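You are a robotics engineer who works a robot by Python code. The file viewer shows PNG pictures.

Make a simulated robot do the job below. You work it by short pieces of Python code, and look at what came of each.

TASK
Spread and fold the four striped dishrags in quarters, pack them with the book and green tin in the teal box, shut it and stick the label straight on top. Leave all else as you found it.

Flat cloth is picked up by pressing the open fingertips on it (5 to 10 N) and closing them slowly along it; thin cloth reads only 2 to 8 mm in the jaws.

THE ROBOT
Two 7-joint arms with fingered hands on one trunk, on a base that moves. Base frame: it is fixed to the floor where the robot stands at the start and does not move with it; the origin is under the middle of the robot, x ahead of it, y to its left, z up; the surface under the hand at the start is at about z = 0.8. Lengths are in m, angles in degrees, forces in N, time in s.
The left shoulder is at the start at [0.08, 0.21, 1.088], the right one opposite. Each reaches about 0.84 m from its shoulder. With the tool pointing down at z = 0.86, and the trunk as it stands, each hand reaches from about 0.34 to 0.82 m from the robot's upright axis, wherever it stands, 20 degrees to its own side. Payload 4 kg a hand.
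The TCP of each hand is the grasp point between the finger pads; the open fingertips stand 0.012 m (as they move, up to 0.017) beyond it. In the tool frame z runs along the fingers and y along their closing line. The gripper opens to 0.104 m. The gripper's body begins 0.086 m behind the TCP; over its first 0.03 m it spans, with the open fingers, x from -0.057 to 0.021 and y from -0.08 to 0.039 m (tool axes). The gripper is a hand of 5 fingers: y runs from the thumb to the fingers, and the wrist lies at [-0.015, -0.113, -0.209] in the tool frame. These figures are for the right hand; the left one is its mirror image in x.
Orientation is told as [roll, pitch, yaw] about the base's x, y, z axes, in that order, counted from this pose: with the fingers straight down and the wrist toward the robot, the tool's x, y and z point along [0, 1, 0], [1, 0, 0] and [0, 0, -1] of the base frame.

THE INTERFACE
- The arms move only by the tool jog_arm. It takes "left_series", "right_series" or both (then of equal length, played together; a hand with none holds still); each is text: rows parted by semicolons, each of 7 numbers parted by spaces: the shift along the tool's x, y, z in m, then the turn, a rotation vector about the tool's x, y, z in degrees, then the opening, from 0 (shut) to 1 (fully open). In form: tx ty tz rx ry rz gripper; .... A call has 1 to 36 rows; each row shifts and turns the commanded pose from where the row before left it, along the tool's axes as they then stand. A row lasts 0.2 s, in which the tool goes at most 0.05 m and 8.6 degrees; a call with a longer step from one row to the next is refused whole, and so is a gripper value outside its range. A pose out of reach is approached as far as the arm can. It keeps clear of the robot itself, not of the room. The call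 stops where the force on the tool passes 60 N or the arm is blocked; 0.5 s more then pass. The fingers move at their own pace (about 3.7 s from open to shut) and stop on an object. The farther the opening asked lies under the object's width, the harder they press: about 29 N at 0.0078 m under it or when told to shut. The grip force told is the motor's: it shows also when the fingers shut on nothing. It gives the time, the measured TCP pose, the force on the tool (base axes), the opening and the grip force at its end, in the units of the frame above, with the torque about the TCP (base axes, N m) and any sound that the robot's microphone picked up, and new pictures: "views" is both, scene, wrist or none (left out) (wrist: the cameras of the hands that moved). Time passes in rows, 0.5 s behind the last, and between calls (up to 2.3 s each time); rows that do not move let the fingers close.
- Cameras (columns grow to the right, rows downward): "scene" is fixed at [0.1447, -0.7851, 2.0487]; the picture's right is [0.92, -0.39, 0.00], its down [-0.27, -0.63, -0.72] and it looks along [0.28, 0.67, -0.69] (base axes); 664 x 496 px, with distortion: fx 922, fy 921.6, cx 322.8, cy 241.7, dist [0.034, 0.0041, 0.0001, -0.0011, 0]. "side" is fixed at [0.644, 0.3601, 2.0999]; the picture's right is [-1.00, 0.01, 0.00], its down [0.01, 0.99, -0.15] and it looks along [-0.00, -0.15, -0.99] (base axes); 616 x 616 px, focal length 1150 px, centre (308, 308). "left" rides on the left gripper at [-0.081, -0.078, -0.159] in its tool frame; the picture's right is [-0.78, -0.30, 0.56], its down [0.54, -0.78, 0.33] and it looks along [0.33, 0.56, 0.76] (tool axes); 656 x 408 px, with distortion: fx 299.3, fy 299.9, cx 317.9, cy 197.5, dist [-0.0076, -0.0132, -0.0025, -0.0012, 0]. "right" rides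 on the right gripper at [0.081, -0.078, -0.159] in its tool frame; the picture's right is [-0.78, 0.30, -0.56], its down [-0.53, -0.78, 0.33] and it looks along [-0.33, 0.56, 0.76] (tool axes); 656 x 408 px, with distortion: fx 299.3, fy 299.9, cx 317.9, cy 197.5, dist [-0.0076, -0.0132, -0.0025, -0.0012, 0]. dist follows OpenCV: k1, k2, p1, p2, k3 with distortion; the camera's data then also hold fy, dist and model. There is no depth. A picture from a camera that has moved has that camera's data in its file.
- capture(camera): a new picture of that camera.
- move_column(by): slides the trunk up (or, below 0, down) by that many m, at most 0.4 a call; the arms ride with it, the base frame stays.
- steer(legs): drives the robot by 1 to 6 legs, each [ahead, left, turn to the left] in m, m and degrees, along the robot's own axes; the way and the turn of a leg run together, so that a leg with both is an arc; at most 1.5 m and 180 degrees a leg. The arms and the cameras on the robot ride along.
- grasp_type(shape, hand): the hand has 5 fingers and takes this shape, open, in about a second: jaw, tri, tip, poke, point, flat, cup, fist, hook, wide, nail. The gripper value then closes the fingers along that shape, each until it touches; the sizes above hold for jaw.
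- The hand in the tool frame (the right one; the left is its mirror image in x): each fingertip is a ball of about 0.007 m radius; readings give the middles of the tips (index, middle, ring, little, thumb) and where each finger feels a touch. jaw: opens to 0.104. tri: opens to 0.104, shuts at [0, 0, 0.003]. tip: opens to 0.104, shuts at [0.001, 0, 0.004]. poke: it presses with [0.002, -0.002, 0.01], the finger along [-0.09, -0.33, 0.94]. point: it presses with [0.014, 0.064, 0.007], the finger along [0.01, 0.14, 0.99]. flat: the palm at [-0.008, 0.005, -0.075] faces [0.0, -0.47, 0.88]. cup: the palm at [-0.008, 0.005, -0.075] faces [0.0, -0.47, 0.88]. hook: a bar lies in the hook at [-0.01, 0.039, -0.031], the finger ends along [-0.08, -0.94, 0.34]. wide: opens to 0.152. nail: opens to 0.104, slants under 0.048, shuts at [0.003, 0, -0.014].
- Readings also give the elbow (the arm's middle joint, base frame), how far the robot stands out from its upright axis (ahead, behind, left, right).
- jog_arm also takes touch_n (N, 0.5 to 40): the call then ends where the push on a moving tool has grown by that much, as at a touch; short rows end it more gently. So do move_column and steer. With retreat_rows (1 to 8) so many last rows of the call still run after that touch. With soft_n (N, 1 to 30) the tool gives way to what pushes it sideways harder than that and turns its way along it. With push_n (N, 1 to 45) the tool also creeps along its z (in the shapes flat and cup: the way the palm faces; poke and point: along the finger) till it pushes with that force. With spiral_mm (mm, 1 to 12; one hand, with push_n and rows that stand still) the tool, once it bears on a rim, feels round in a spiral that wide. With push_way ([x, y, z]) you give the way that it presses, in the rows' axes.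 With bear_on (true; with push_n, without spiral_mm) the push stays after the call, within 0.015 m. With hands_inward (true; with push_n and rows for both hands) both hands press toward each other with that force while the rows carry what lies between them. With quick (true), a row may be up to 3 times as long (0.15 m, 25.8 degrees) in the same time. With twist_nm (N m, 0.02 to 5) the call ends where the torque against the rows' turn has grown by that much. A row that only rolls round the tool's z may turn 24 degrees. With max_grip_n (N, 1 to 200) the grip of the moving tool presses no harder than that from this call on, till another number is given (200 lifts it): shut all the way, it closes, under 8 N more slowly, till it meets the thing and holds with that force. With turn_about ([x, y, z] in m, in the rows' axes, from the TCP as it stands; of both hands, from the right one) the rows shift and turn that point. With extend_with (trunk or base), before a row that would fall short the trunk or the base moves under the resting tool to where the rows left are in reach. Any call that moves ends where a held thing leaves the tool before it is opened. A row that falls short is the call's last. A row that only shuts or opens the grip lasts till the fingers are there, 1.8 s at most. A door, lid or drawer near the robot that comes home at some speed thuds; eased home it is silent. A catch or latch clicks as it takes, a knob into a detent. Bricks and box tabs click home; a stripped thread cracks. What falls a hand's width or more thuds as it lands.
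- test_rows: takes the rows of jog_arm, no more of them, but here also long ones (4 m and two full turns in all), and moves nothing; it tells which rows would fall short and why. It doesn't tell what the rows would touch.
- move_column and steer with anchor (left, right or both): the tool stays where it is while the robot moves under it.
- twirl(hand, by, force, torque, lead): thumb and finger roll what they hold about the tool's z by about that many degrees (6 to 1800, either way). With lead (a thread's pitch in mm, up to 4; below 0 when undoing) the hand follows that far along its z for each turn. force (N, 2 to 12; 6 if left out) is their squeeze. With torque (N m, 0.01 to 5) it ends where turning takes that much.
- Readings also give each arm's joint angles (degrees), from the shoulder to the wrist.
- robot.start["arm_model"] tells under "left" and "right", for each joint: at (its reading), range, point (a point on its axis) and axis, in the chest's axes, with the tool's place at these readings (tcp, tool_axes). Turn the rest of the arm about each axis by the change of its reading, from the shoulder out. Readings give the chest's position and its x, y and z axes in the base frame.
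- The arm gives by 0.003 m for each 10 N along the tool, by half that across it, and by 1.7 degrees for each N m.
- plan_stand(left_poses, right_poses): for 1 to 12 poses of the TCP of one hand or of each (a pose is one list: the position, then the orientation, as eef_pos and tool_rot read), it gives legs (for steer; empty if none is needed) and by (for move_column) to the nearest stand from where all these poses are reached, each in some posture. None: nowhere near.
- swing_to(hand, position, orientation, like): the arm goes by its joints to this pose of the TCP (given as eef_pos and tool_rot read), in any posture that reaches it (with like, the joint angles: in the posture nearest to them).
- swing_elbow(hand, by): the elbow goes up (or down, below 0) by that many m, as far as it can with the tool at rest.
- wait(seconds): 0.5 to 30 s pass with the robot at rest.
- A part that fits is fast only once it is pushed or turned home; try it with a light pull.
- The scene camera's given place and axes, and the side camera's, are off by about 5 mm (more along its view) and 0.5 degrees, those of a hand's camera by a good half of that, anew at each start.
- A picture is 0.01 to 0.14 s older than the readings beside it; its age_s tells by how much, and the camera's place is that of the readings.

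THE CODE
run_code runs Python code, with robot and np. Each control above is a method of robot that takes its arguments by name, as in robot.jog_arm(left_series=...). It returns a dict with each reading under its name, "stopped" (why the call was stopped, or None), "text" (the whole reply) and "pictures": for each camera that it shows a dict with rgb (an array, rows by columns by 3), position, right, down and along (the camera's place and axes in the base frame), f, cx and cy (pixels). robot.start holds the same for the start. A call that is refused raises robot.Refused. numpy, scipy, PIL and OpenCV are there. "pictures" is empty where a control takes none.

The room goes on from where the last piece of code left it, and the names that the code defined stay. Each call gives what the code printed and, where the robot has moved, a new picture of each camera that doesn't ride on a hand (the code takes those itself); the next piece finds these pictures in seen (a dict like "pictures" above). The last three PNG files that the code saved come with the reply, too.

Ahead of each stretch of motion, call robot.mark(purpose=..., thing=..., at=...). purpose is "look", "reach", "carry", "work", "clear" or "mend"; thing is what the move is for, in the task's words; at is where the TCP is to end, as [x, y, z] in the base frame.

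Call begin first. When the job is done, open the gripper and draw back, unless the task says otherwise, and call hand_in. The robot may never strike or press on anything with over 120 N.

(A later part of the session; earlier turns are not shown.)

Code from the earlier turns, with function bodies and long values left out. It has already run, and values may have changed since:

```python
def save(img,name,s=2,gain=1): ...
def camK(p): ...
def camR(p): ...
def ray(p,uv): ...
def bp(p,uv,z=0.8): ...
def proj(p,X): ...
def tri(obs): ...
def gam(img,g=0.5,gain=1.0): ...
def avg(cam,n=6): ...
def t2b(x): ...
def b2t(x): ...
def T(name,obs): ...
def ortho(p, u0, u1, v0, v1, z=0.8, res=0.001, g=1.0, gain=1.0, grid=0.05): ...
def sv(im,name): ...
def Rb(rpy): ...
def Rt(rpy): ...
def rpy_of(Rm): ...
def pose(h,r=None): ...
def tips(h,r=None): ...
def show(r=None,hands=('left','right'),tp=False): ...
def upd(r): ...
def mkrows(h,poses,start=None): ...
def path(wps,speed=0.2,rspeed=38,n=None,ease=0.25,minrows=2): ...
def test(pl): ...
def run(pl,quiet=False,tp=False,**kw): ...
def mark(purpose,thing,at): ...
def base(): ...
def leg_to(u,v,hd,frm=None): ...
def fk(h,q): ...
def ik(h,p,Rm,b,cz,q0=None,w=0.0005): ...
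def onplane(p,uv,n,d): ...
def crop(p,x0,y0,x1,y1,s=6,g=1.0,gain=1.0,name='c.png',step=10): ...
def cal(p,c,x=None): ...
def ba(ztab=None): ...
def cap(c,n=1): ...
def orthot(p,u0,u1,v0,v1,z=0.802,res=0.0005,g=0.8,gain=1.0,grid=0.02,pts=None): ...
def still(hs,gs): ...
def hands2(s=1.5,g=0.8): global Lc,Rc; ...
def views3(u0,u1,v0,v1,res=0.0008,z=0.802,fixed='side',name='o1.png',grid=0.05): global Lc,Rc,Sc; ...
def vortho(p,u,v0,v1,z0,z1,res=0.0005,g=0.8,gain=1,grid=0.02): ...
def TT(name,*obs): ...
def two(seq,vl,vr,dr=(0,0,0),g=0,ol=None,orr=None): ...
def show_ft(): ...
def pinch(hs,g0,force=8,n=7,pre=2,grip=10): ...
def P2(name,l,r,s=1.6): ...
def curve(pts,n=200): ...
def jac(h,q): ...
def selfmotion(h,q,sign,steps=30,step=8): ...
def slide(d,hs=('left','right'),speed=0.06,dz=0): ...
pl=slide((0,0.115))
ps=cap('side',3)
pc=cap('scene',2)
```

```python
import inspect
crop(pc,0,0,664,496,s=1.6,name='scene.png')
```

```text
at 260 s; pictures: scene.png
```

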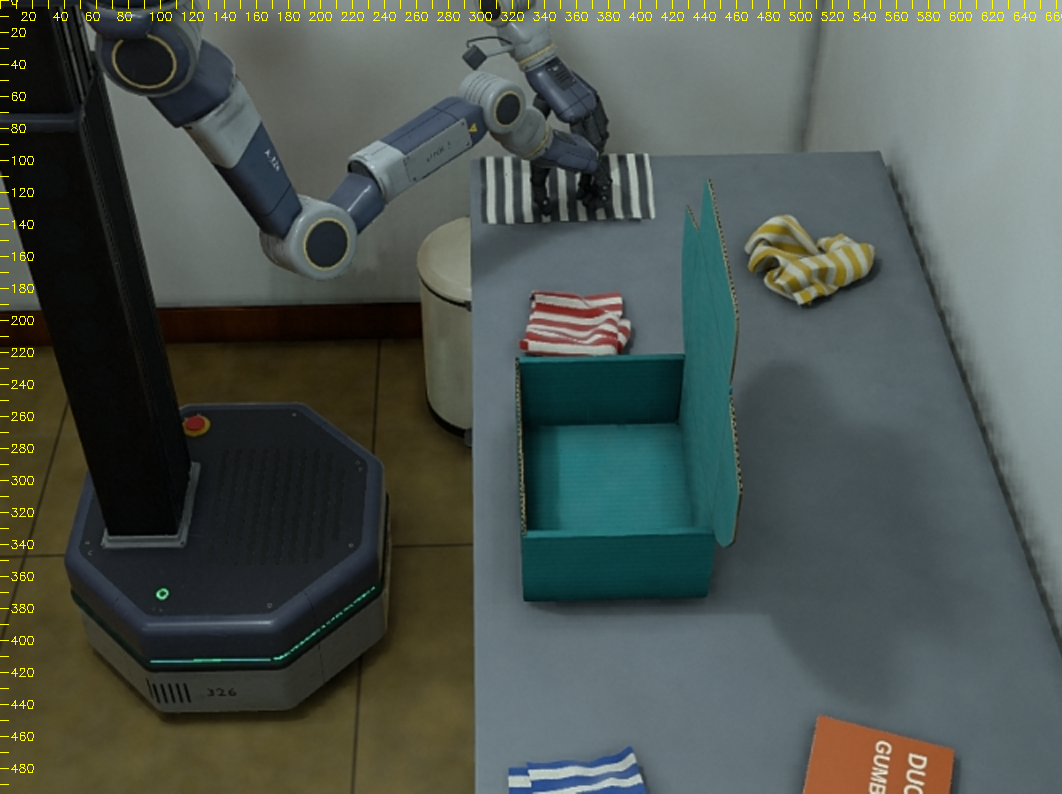

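```python
pl=slide((0,-0.12),speed=0.06)
print(test(pl))
mark('work','black striped dishrag',(0.522,0.865,0.813))
run(pl)
views3(0.36,0.70,0.80,1.15,fixed='scene',res=0.0008)
hands2(1.0)
```

```text
TEST 14 rows: every row is in reach
left fingertips at the last pose, as now bent (base frame): [[0.85, 0.69, 0.808], [0.865, 0.698, 0.808], [0.88, 0.705, 0.812], [0.894, 0.71, 0.824], [0.829, 0.744, 0.807]]
right fingertips at the last pose, as now bent (base frame): [[0.828, 0.625, 0.808], [0.83, 0.609, 0.809], [0.832, 0.592, 0.813], [0.834, 0.577, 0.825], [0.772, 0.614, 0.808]]
None
t 263.6 stopped: None | base [-0.0188  0.9401] -0.2 chest z 1.2313
  left [0.5226 0.9743 0.8131] [  0.2  -1.3 -41.9] F [-1.4  2.6  5.4] w 0.0428 gf 0.2 q [  27   73 -115   77   57  -27   30] elb [0.31 1.3  1.15]
  right [0.5214 0.8666 0.8136] [-0.3 -1.6 27. ] F [0.2 1.8 3. ] w 0.0409 gf 0.0 q [ 17  22 -38  83  17 -62  -6] elb [0.15 0.69 0.95]
  > left joints allow a turn about the tool's z of: [0.0, -150.0]
  > right joints allow a turn about the tool's z of: [150.0, -120.0]
at 264 s; pictures: scene, side, o1.png, hands.png
```

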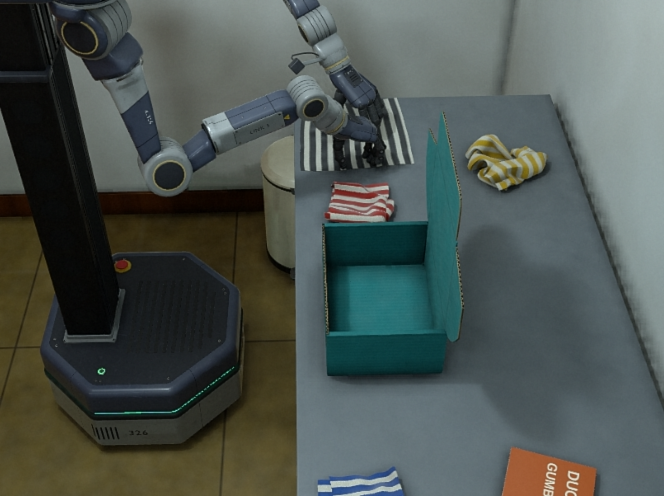

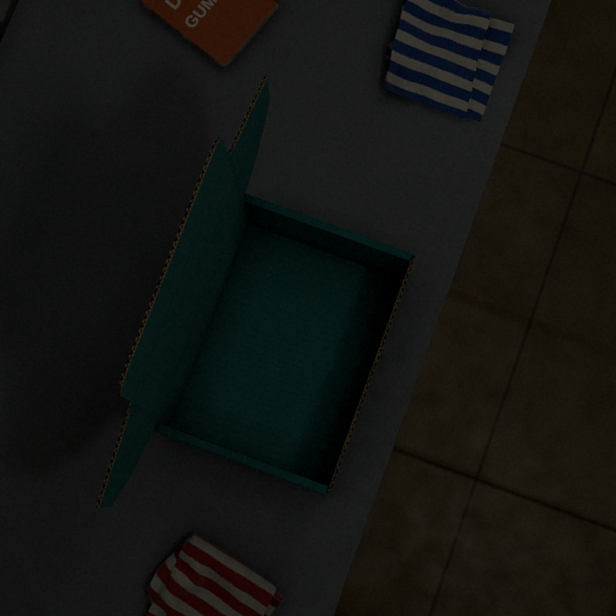

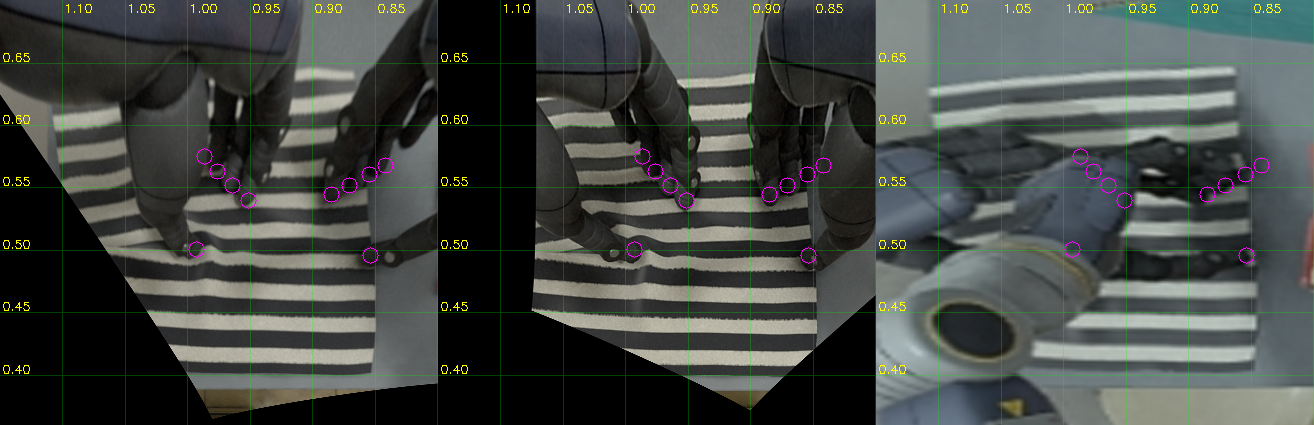

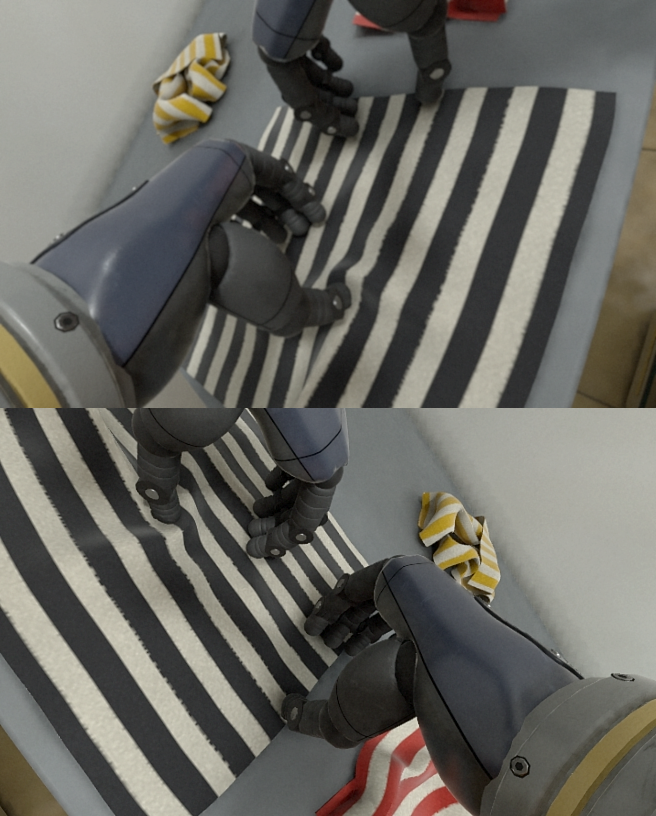

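```python
def camt(h,p,o):
    Rm=Rt(o) if np.ndim(o)==1 else o
    return np.array(p)+Rm@np.array([0.081 if h=='right' else -0.081,-0.078,-0.159])
print(camt('left',(0.52,1.078,0.83),(0,-2,-8)),camt('right',(0.52,0.882,0.83),(0,-2,8)))
pl=path({'left':[((0.5226,0.980,0.835),(0,-2,-38),0.41),((0.518,1.04,0.85),(0,-2,-20),0.41),((0.515,1.078,0.84),(0,-2,-8),0.41)],
         'right':[((0.5214,0.867,0.832),(0,-2,25),0.41),((0.5214,0.875,0.843),(0,-2,15),0.41),((0.5214,0.882,0.84),(0,-2,8),0.41)]},speed=0.12)
test(pl)
mark('reach','black striped dishrag',(0.515,1.078,0.814))
run(pl)
views3(0.36,0.70,0.80,1.15,fixed='scene',res=0.0008)
hands2(1.0)
```

```text
[0.426  1.0094 0.9862] [0.426  0.9506 0.9862]
TEST 7 rows: every row is in reach
left fingertips at the last pose, as now bent (base frame): [[0.894, 0.798, 0.835], [0.903, 0.813, 0.835], [0.912, 0.828, 0.839], [0.92, 0.84, 0.851], [0.847, 0.831, 0.833]]
right fingertips at the last pose, as now bent (base frame): [[0.835, 0.63, 0.835], [0.831, 0.614, 0.835], [0.828, 0.597, 0.839], [0.825, 0.582, 0.851], [0.778, 0.638, 0.834]]
t 265.6 stopped: None | base [-0.0188  0.9401] -0.2 chest z 1.2306
  left [0.5156 1.0786 0.837 ] [-0.4 -2.2 -8.1] F [-1.6  1.3  0.2] w 0.044 gf 0.1 q [  46   65 -108   93   28  -51   63] elb [0.24 1.36 1.11]
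  right [0.5215 0.8811 0.838 ] [ 0.1 -2.3  7.9] F [-0.3 -0.6  0.4] w 0.0409 gf 0.1 q [  8  22 -37  87  -1 -68  23] elb [0.16 0.7  0.95]
  > left joints allow a turn about the tool's z of: [30.0, -160.0]
  > right joints allow a turn about the tool's z of: [140.0, -140.0]
  off goal left [ 0.0006  0.0006 -0.003 ]
  off goal right [ 0.0001 -0.0009 -0.002 ]
at 266 s; pictures: scene, side, o1.png, hands.png
```

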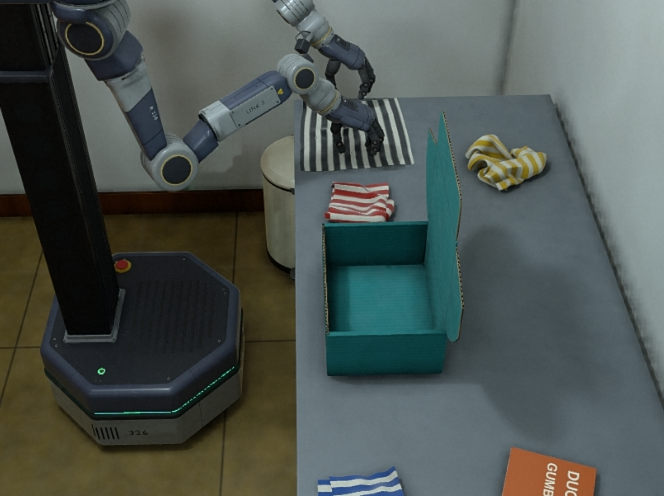

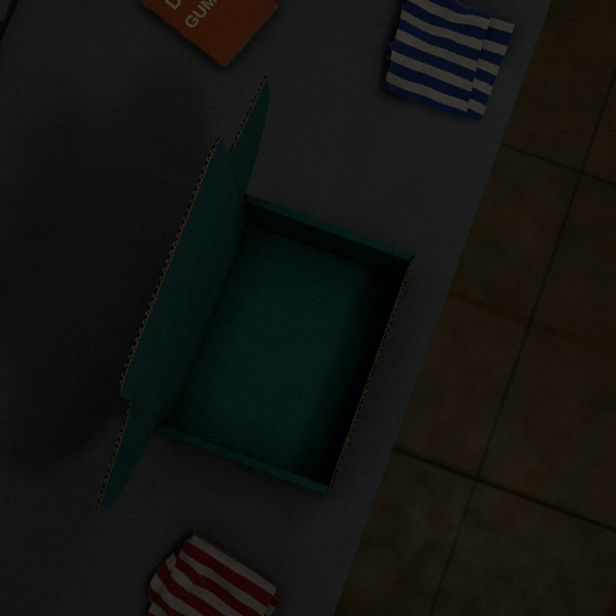

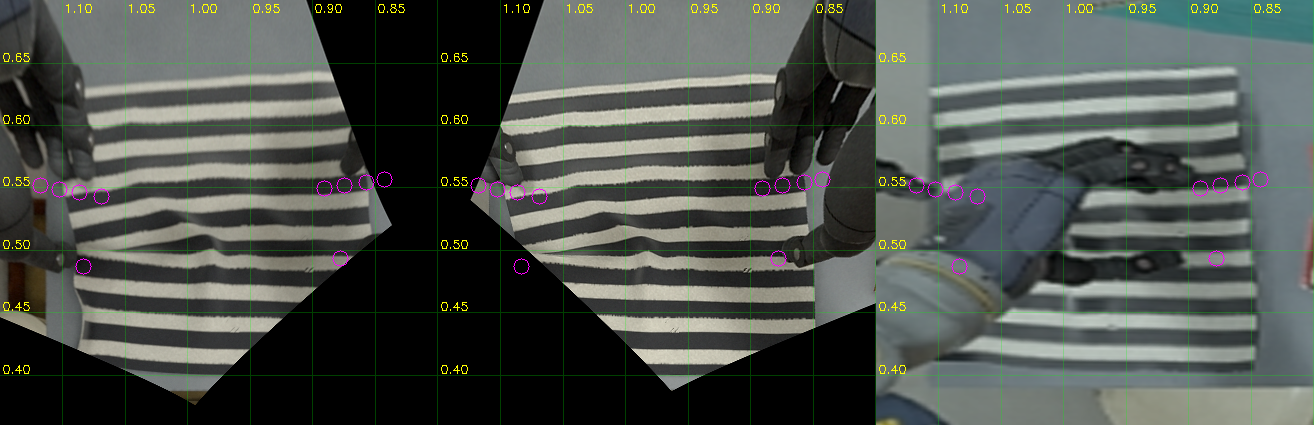

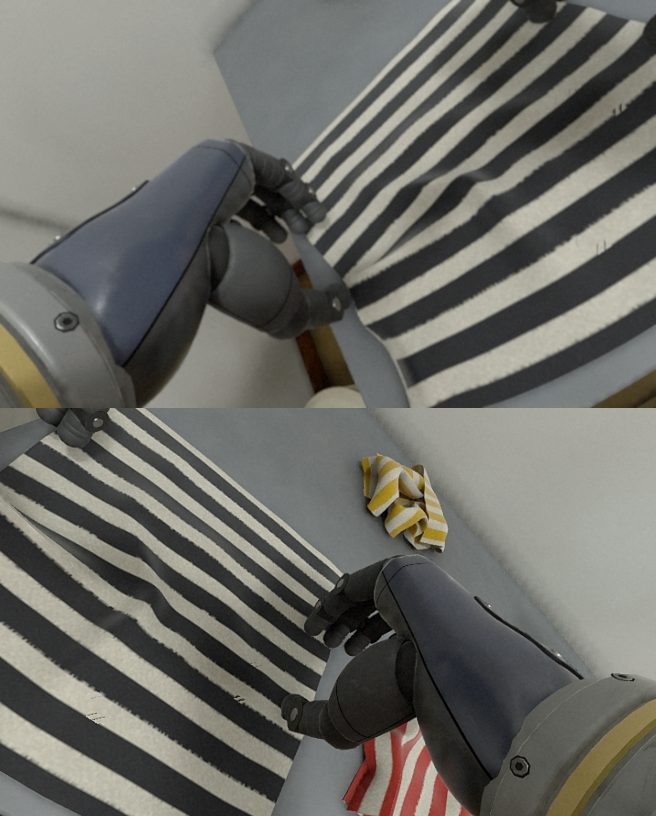

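```python
Lc=cap('left',3)
crop(Lc,270,170,560,408,s=4,name='c1.png')
sv(orthot(Lc,0.38,0.66,0.95,1.14,0.802,0.0004,grid=0.025),'o1.png')
```

```text
at 266 s; pictures: c1.png, o1.png
```

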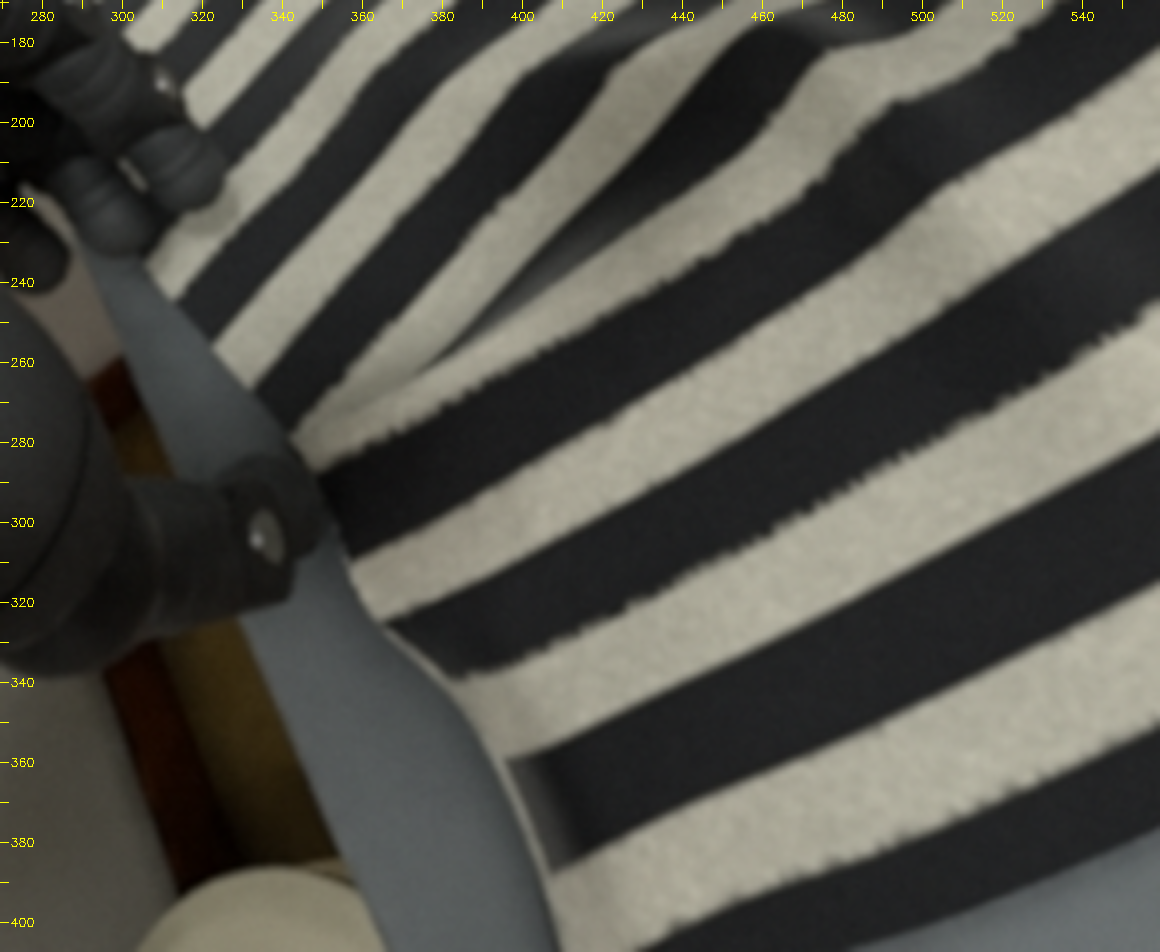

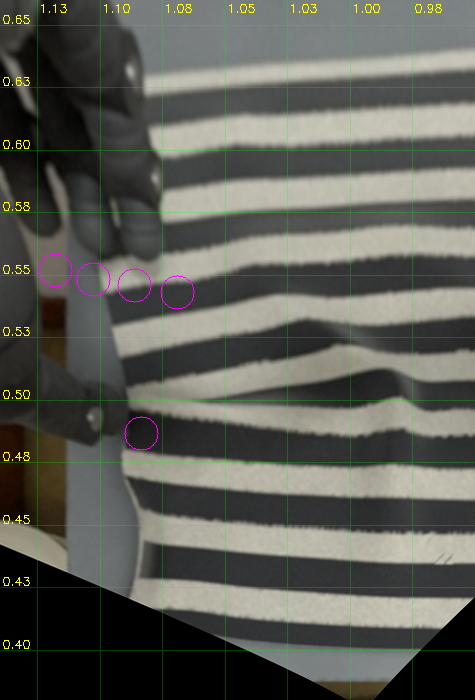

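```python
pl=path({'left':[((0.519,1.070,0.826),(0,-2,-8),0.41),((0.519,1.069,0.814),(0,-2,-8),0.41)],
         'right':[((0.523,0.877,0.826),(0,-2,8),0.41),((0.523,0.877,0.814),(0,-2,8),0.41)]},speed=0.05)
mark('reach','black striped dishrag',(0.519,1.069,0.814))
run(pl,tp=True)
mark('work','black striped dishrag',(0.519,1.069,0.812))
pinch(('left','right'),0.41,force=7,n=7,grip=10)
hands2(1.0)
```

```text
t 267.5 stopped: None | base [-0.0188  0.9401] -0.2 chest z 1.2307
  left [0.5197 1.0693 0.8146] [ 0.1 -2.1 -7.7] F [-0.2  1.2  1.3] w 0.044 gf 0.0 q [  43   63 -108   89   25  -50   66] elb [0.25 1.35 1.1 ]
    tips [[0.547, 1.0599, 0.8122], [0.5497, 1.0771, 0.8111], [0.5519, 1.0935, 0.8156], [0.5556, 1.1085, 0.8274], [0.4905, 1.0738, 0.8106]]
  right [0.5224 0.8768 0.8143] [ 0.1 -1.8  7.9] F [ 0.1 -1.8  0.6] w 0.0409 gf 0.1 q [  9  21 -37  84  -1 -64  22] elb [0.15 0.7  0.94]
    tips [[0.5497, 0.8863, 0.8109], [0.552, 0.8705, 0.8112], [0.5551, 0.8525, 0.8147], [0.5577, 0.8381, 0.828], [0.494, 0.873, 0.8098]]
  > left joints allow a turn about the tool's z of: [30.0, -160.0]
  > right joints allow a turn about the tool's z of: [130.0, -130.0]
t 272.4 stopped: None | base [-0.0188  0.9401] -0.2 chest z 1.2308
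  left [0.5207 1.0685 0.8113] [ 0.1 -2.4 -7.7] F [-0.4  2.   7.4] w 0.0098 gf 10.5 q [  42   62 -108   88   24  -50   66] elb [0.25 1.34 1.1 ]
    tips [[0.5299, 1.0614, 0.8092], [0.5338, 1.0776, 0.8088], [0.5318, 1.0948, 0.8117], [0.5356, 1.1093, 0.8234], [0.5165, 1.0678, 0.81]]
  right [0.5243 0.8772 0.8106] [ 0.1 -2.3  7.9] F [ 1.  -1.8  7.6] w 0.0137 gf 10.1 q [  9  21 -37  83  -2 -63  22] elb [0.15 0.7  0.94]
    tips [[0.5326, 0.885, 0.8085], [0.5377, 0.8682, 0.8095], [0.5369, 0.8504, 0.8105], [0.5411, 0.8364, 0.8234], [0.5189, 0.877, 0.8109]]
  > left_mean force: [0.81, 1.56, 5.74]
  > right_mean force: [-1.2, -1.16, 6.11]
  > left joints allow a turn about the tool's z of: [30.0, -160.0]
  > right joints allow a turn about the tool's z of: [130.0, -130.0]
at 272 s; pictures: scene, side, hands.png
```

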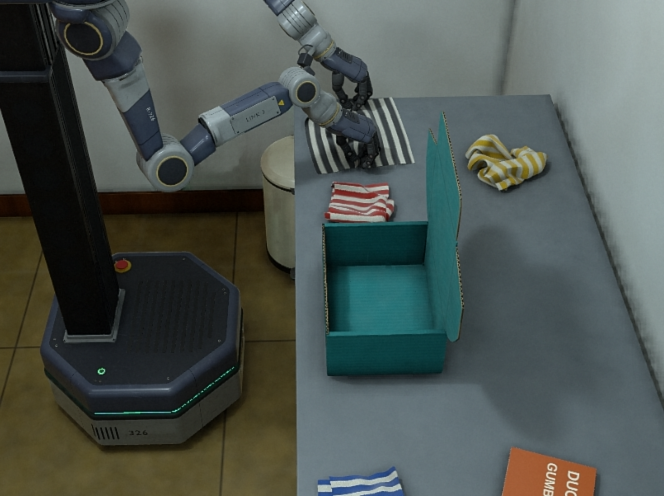

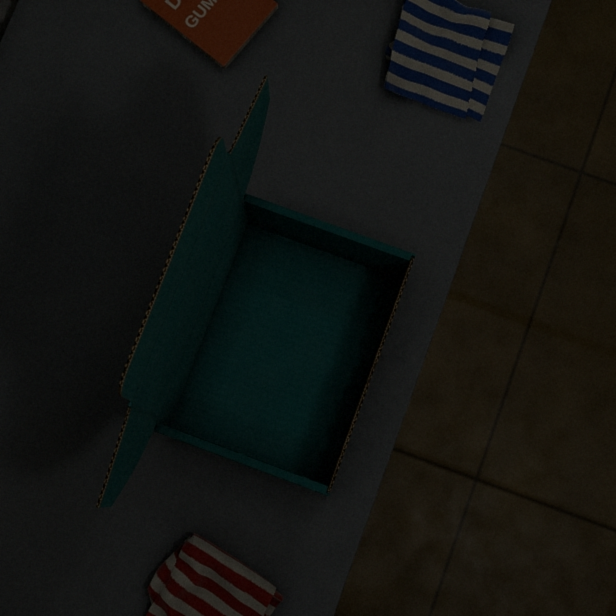

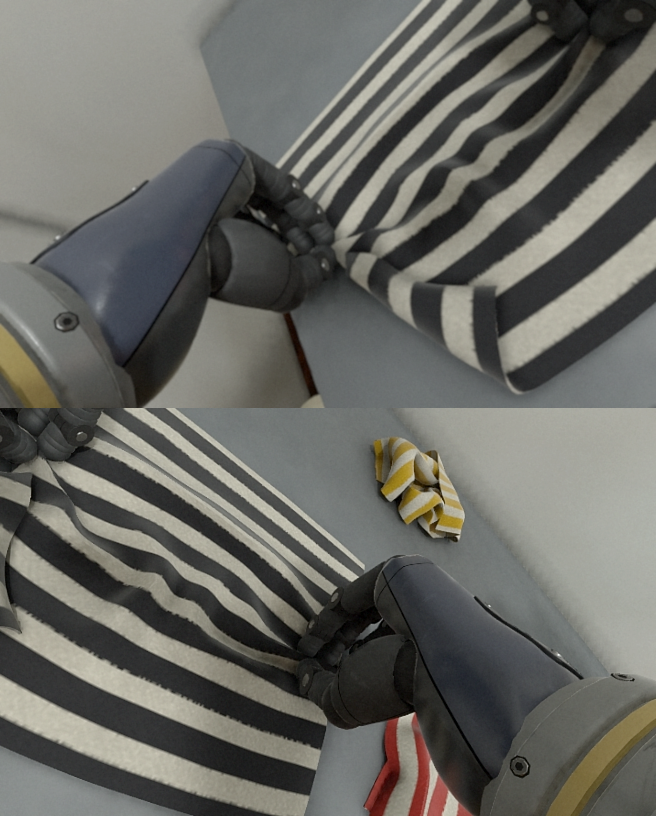

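```python
Lc=cap('left',3); Rc=cap('right',3); Sc=cap('scene',3)
crop(Lc,270,170,600,408,s=3.5,name='c1.png')
crop(Sc,280,80,430,190,s=7,name='c2.png')
crop(Rc,0,0,200,300,s=3,name='c3.png')
```

```text
at 272 s; pictures: c1.png, c2.png, c3.png
```

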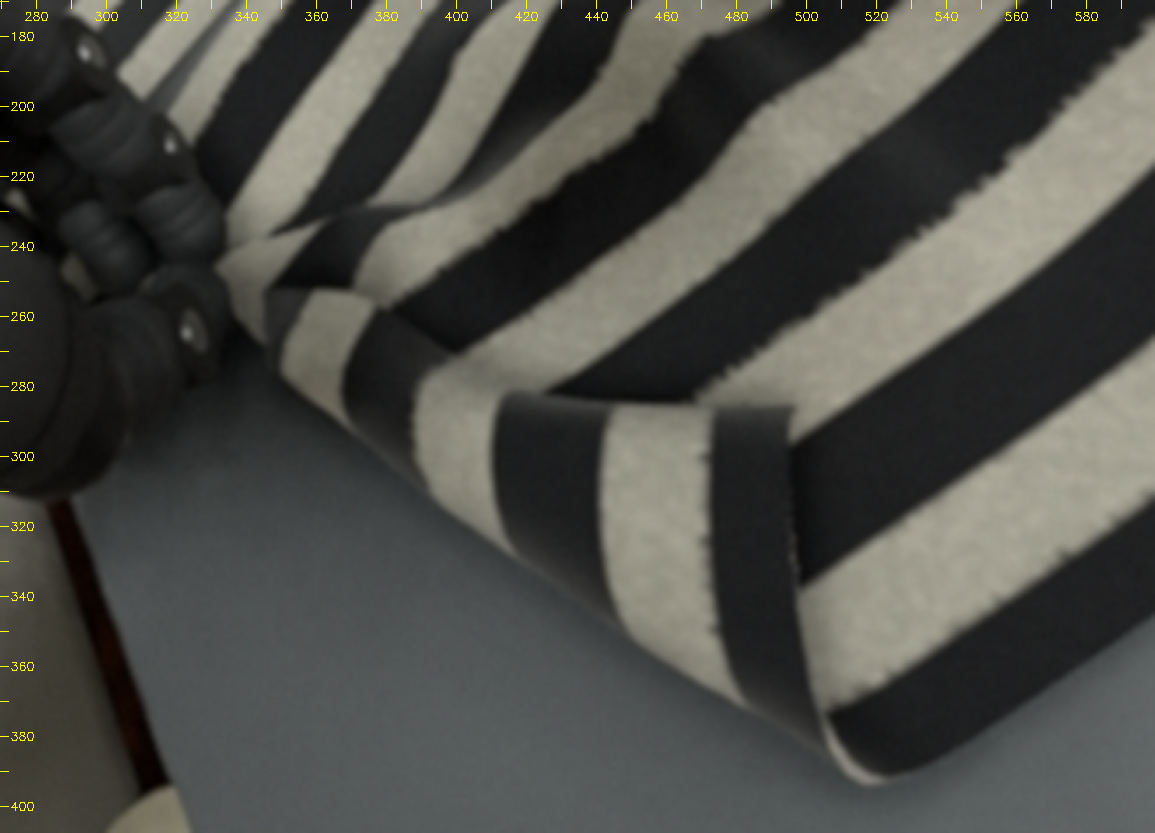

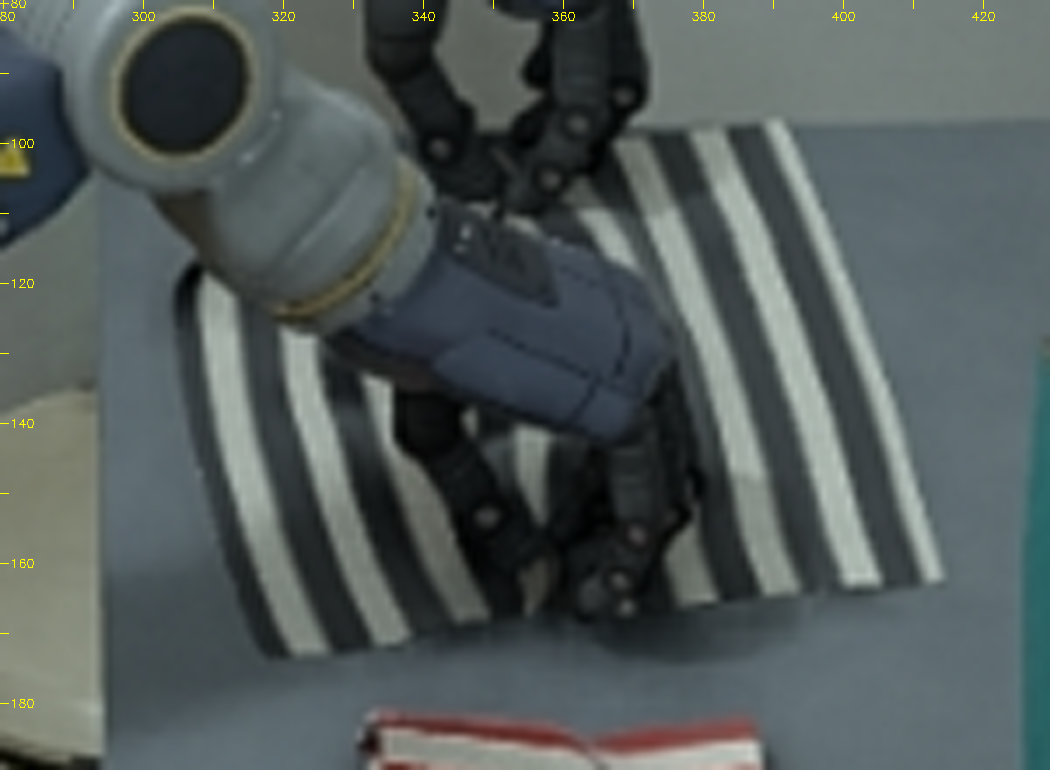

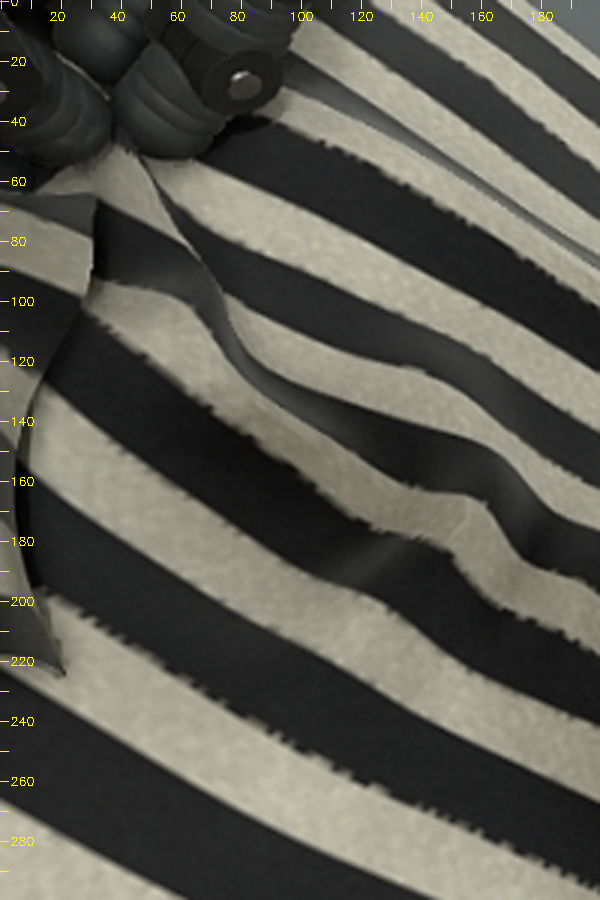

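```python
pl=path(two([(0.516,0.86),(0.49,0.925),(0.44,0.958),(0.385,0.945)],1.0695,0.877,dr=(0.002,0,0),ol=(0,-2,-8),orr=(0,-2,8)),speed=0.12)
test(pl)
mark('work','black striped dishrag',(0.385,1.0695,0.945))
run(pl)
hands2(1.0)
Sc=cap('scene',3); crop(Sc,240,30,430,200,s=5,name='c2.png')
```

```text
TEST 14 rows: every row is in reach
left fingertips at the last pose, as now bent (base frame): [[0.752, 0.848, 0.939], [0.763, 0.861, 0.939], [0.767, 0.877, 0.941], [0.776, 0.89, 0.954], [0.743, 0.858, 0.94]]
right fingertips at the last pose, as now bent (base frame): [[0.689, 0.68, 0.94], [0.688, 0.663, 0.94], [0.681, 0.647, 0.942], [0.679, 0.632, 0.954], [0.674, 0.678, 0.941]]
t 275.7 stopped: None | base [-0.0188  0.9401] -0.2 chest z 1.2299
  left [0.3844 1.0701 0.9418] [-0.1 -1.8 -8.1] F [-0.2  1.9  0.3] w 0.0073 gf 10.0 q [  55   74 -106  128   30  -75   74] elb [0.21 1.4  1.15]
  right [0.3864 0.8773 0.9418] [-0.1 -1.5  8.2] F [-0.  -0.8 -0.7] w 0.0098 gf 10.0 q [  7  12 -39 123  -8 -97  22] elb [0.11 0.71 0.93]
  > left joints allow a turn about the tool's z of: [40.0, -90.0]
  > right joints allow a turn about the tool's z of: [40.0, -240.0]
  off goal left [-0.0006  0.0006 -0.0032]
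  off goal right [-0.0006  0.0003 -0.0032]
at 276 s; pictures: scene, side, hands.png, c2.png
```

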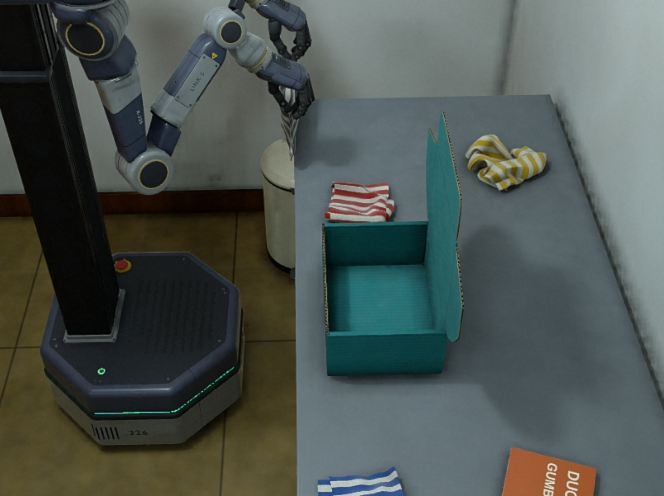

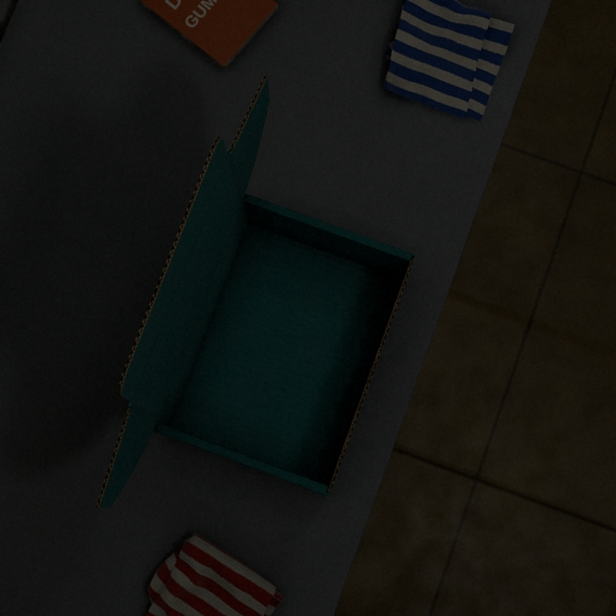

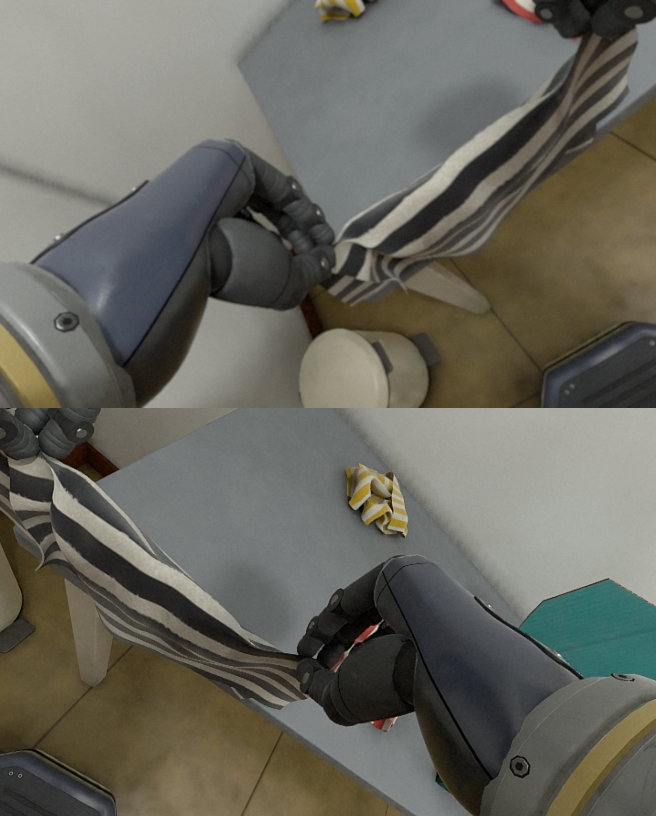

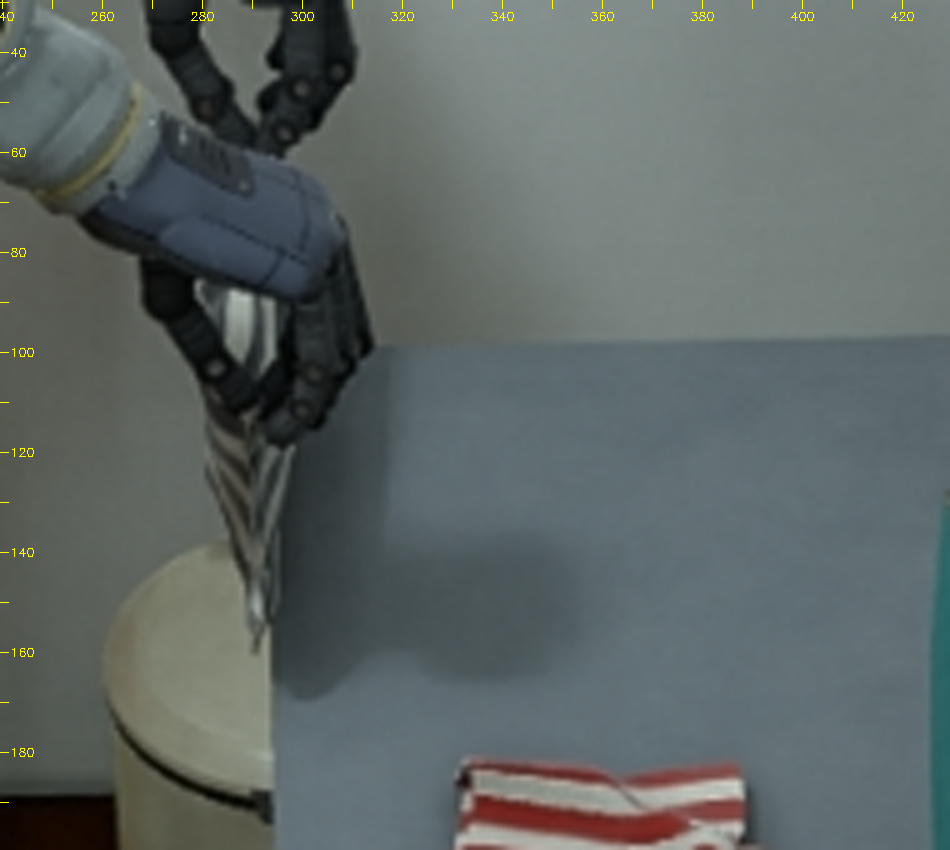

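```python
Lc=cap('left',3); Rc=cap('right',3)
crop(Lc,290,190,480,330,s=5,name='c1.png')
crop(Rc,0,20,180,260,s=4,name='c3.png')
```

```text
at 276 s; pictures: c1.png, c3.png
```

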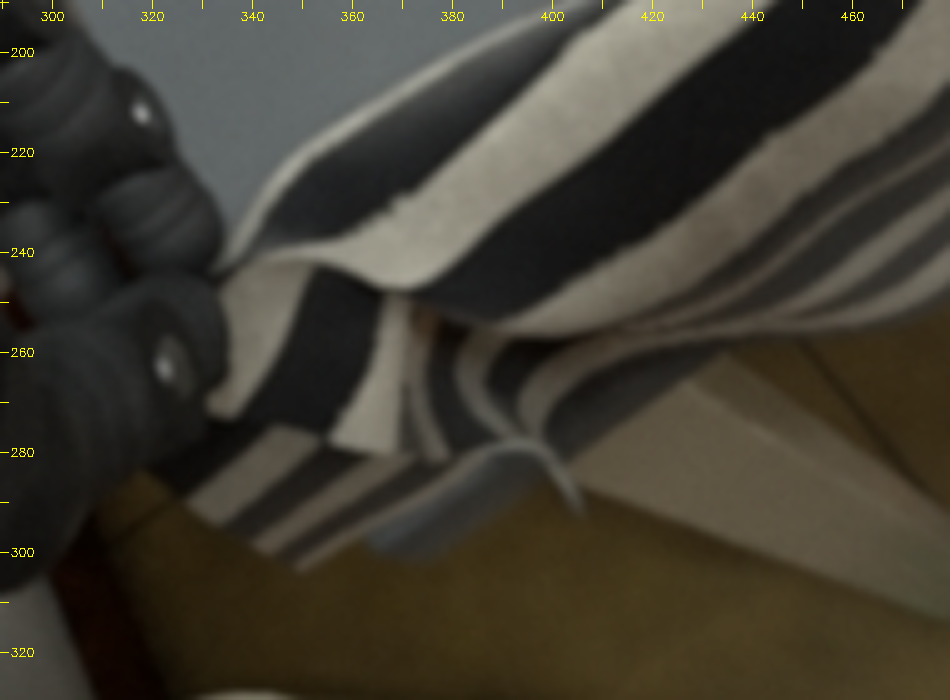

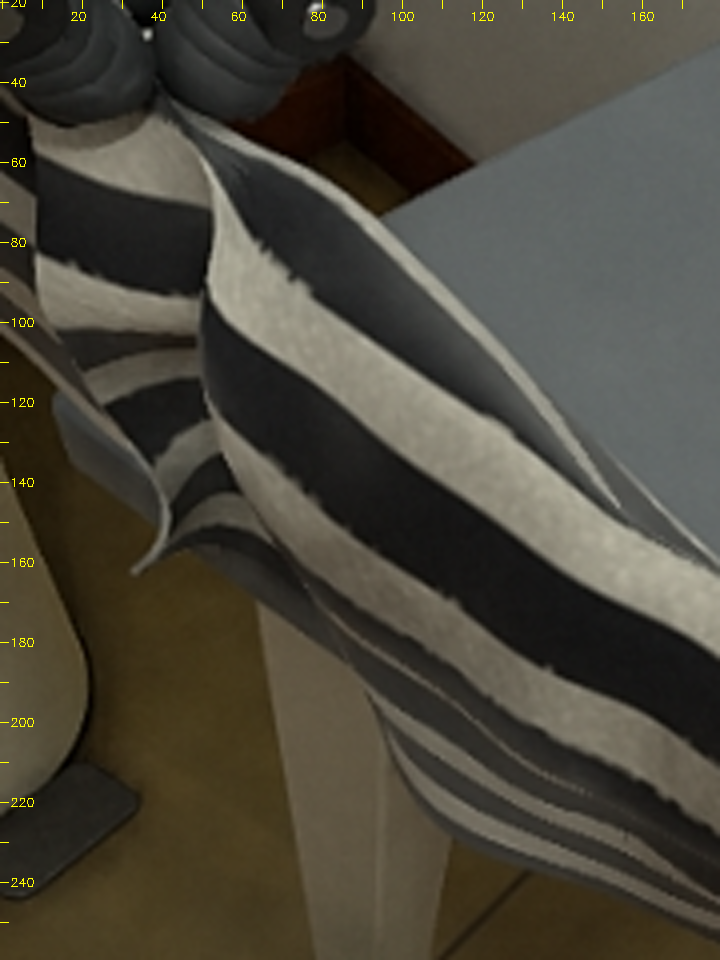

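```python
pl=path(two([(0.372,0.915),(0.40,0.897),(0.46,0.88),(0.52,0.85),(0.555,0.826)],1.0695,0.877,dr=(0.002,0,0),ol=(0,-2,-8),orr=(0,-2,8)),speed=0.10)
test(pl)
mark('work','black striped dishrag',(0.555,1.0695,0.826))
run(pl)
hands2(1.0)
views3(0.36,0.70,0.80,1.15,fixed='scene',res=0.0008)
```

```text
TEST 16 rows: every row is in reach
left fingertips at the last pose, as now bent (base frame): [[0.911, 0.786, 0.822], [0.92, 0.8, 0.823], [0.924, 0.815, 0.826], [0.933, 0.829, 0.838], [0.902, 0.796, 0.825]]
right fingertips at the last pose, as now bent (base frame): [[0.848, 0.618, 0.823], [0.846, 0.601, 0.823], [0.838, 0.585, 0.826], [0.836, 0.571, 0.838], [0.833, 0.616, 0.825]]
t 280.0 stopped: None | base [-0.0188  0.9401] -0.2 chest z 1.2306
  left [0.5548 1.0694 0.8259] [-0.  -2.1 -8.1] F [-1.   2.3  1.3] w 0.0073 gf 9.9 q [  38   67 -107   82   32  -47   63] elb [0.27 1.34 1.12]
  right [0.5567 0.8766 0.826 ] [ 0.1 -2.2  8.1] F [-1.2 -1.  -0.8] w 0.0098 gf 9.9 q [  8  28 -36  78   2 -64  22] elb [0.18 0.7  0.96]
  > left joints allow a turn about the tool's z of: [20.0, -130.0]
  > right joints allow a turn about the tool's z of: [110.0, -110.0]
at 280 s; pictures: scene, side, hands.png, o1.png
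```

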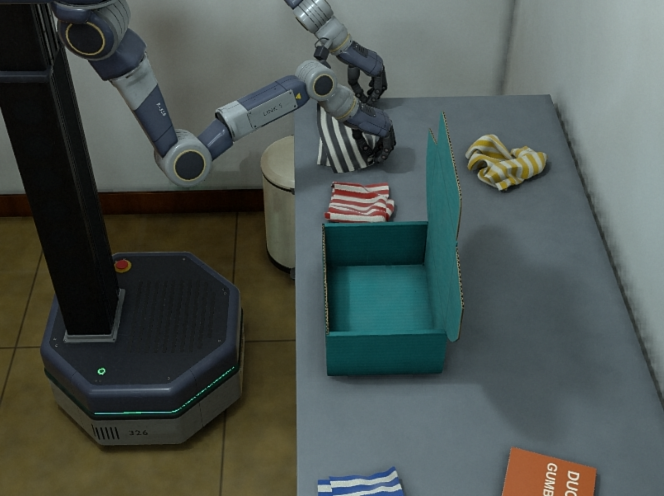

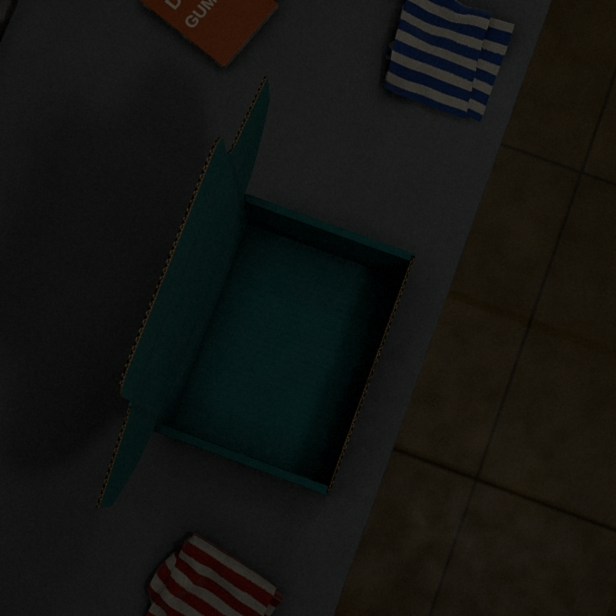

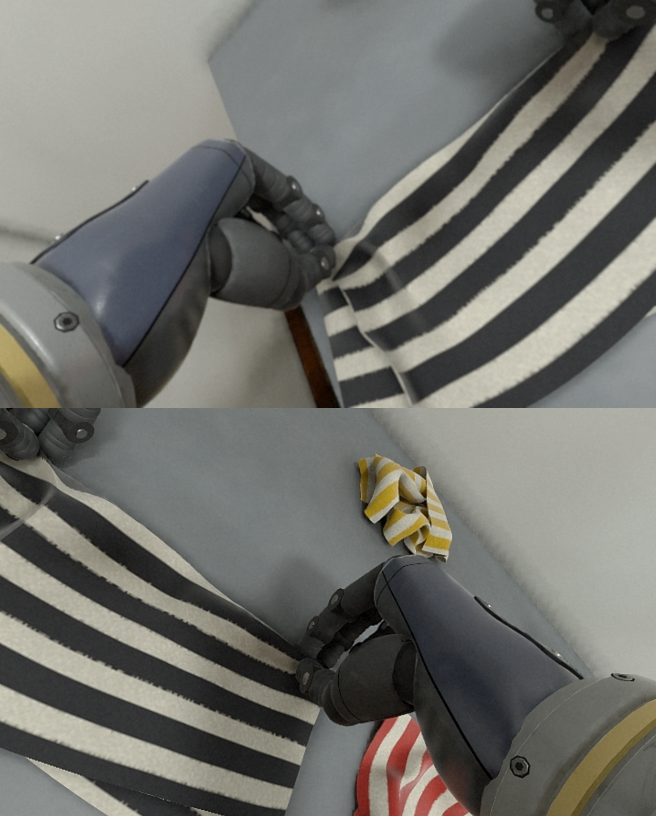

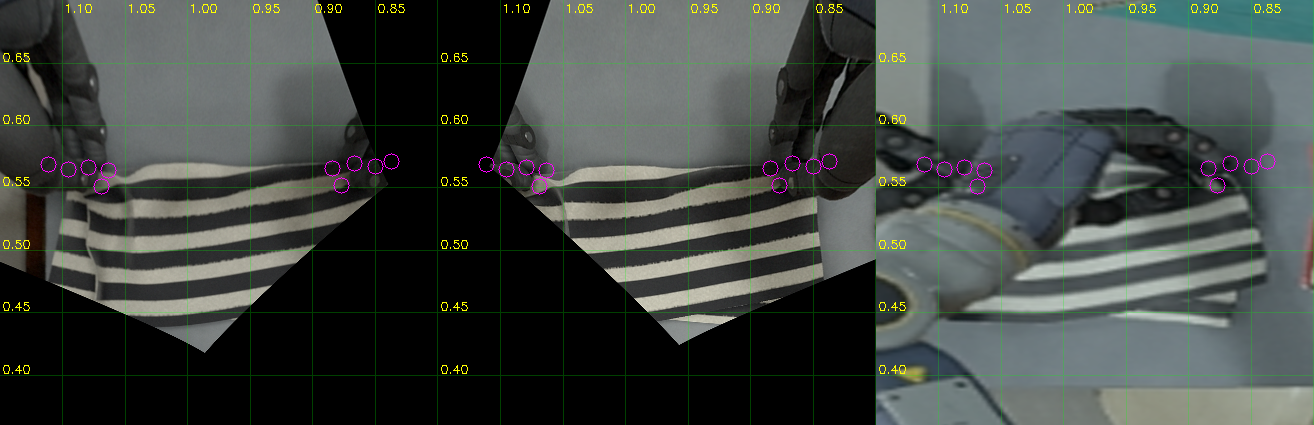

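```python
pl=path({'right':[((0.562,0.877,0.826),None,0.15),((0.571,0.877,0.828),None,0.33),((0.568,0.872,0.852),(0,-2,9),0.41),((0.53,0.858,0.858),(0,-2,11),0.41),((0.505,0.85,0.845),(0,-2,12),0.41)]},speed=0.045)
print(len(pl['right']),[round(x[2],2) for x in pl['right']])
test(pl)
mark('mend','black striped dishrag',(0.505,0.85,0.845))
run(pl,tp=True)
hands2(1.0)
views3(0.40,0.62,0.78,1.02,fixed='scene',res=0.0005,grid=0.025)
```

```text
17 [0.06, 0.16, 0.28, 0.35, 0.37, 0.4, 0.41, 0.41, 0.41, 0.41, 0.41, 0.41, 0.41, 0.41, 0.41, 0.41, 0.41]
TEST 17 rows: every row is in reach
right fingertips at the last pose, as now bent (base frame): [[0.79, 0.612, 0.842], [0.789, 0.595, 0.842], [0.782, 0.579, 0.845], [0.781, 0.565, 0.857], [0.775, 0.61, 0.844]]
t 283.7 stopped: None | base [-0.0188  0.9401] -0.2 chest z 1.2306
  right [0.5058 0.8495 0.8454] [ 0.1 -2.  12. ] F [ 0.5 -0.1  0.2] w 0.0412 gf 0.1 q [ 15  18 -35  93   4 -69  11] elb [0.13 0.7  0.94]
    tips [[0.532, 0.8606, 0.8421], [0.5359, 0.8448, 0.8428], [0.54, 0.8281, 0.8466], [0.5446, 0.8147, 0.8585], [0.4772, 0.844, 0.8414]]
  > right joints allow a turn about the tool's z of: [170.0, -180.0]
at 284 s; pictures: scene, side, hands.png, o1.png
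```

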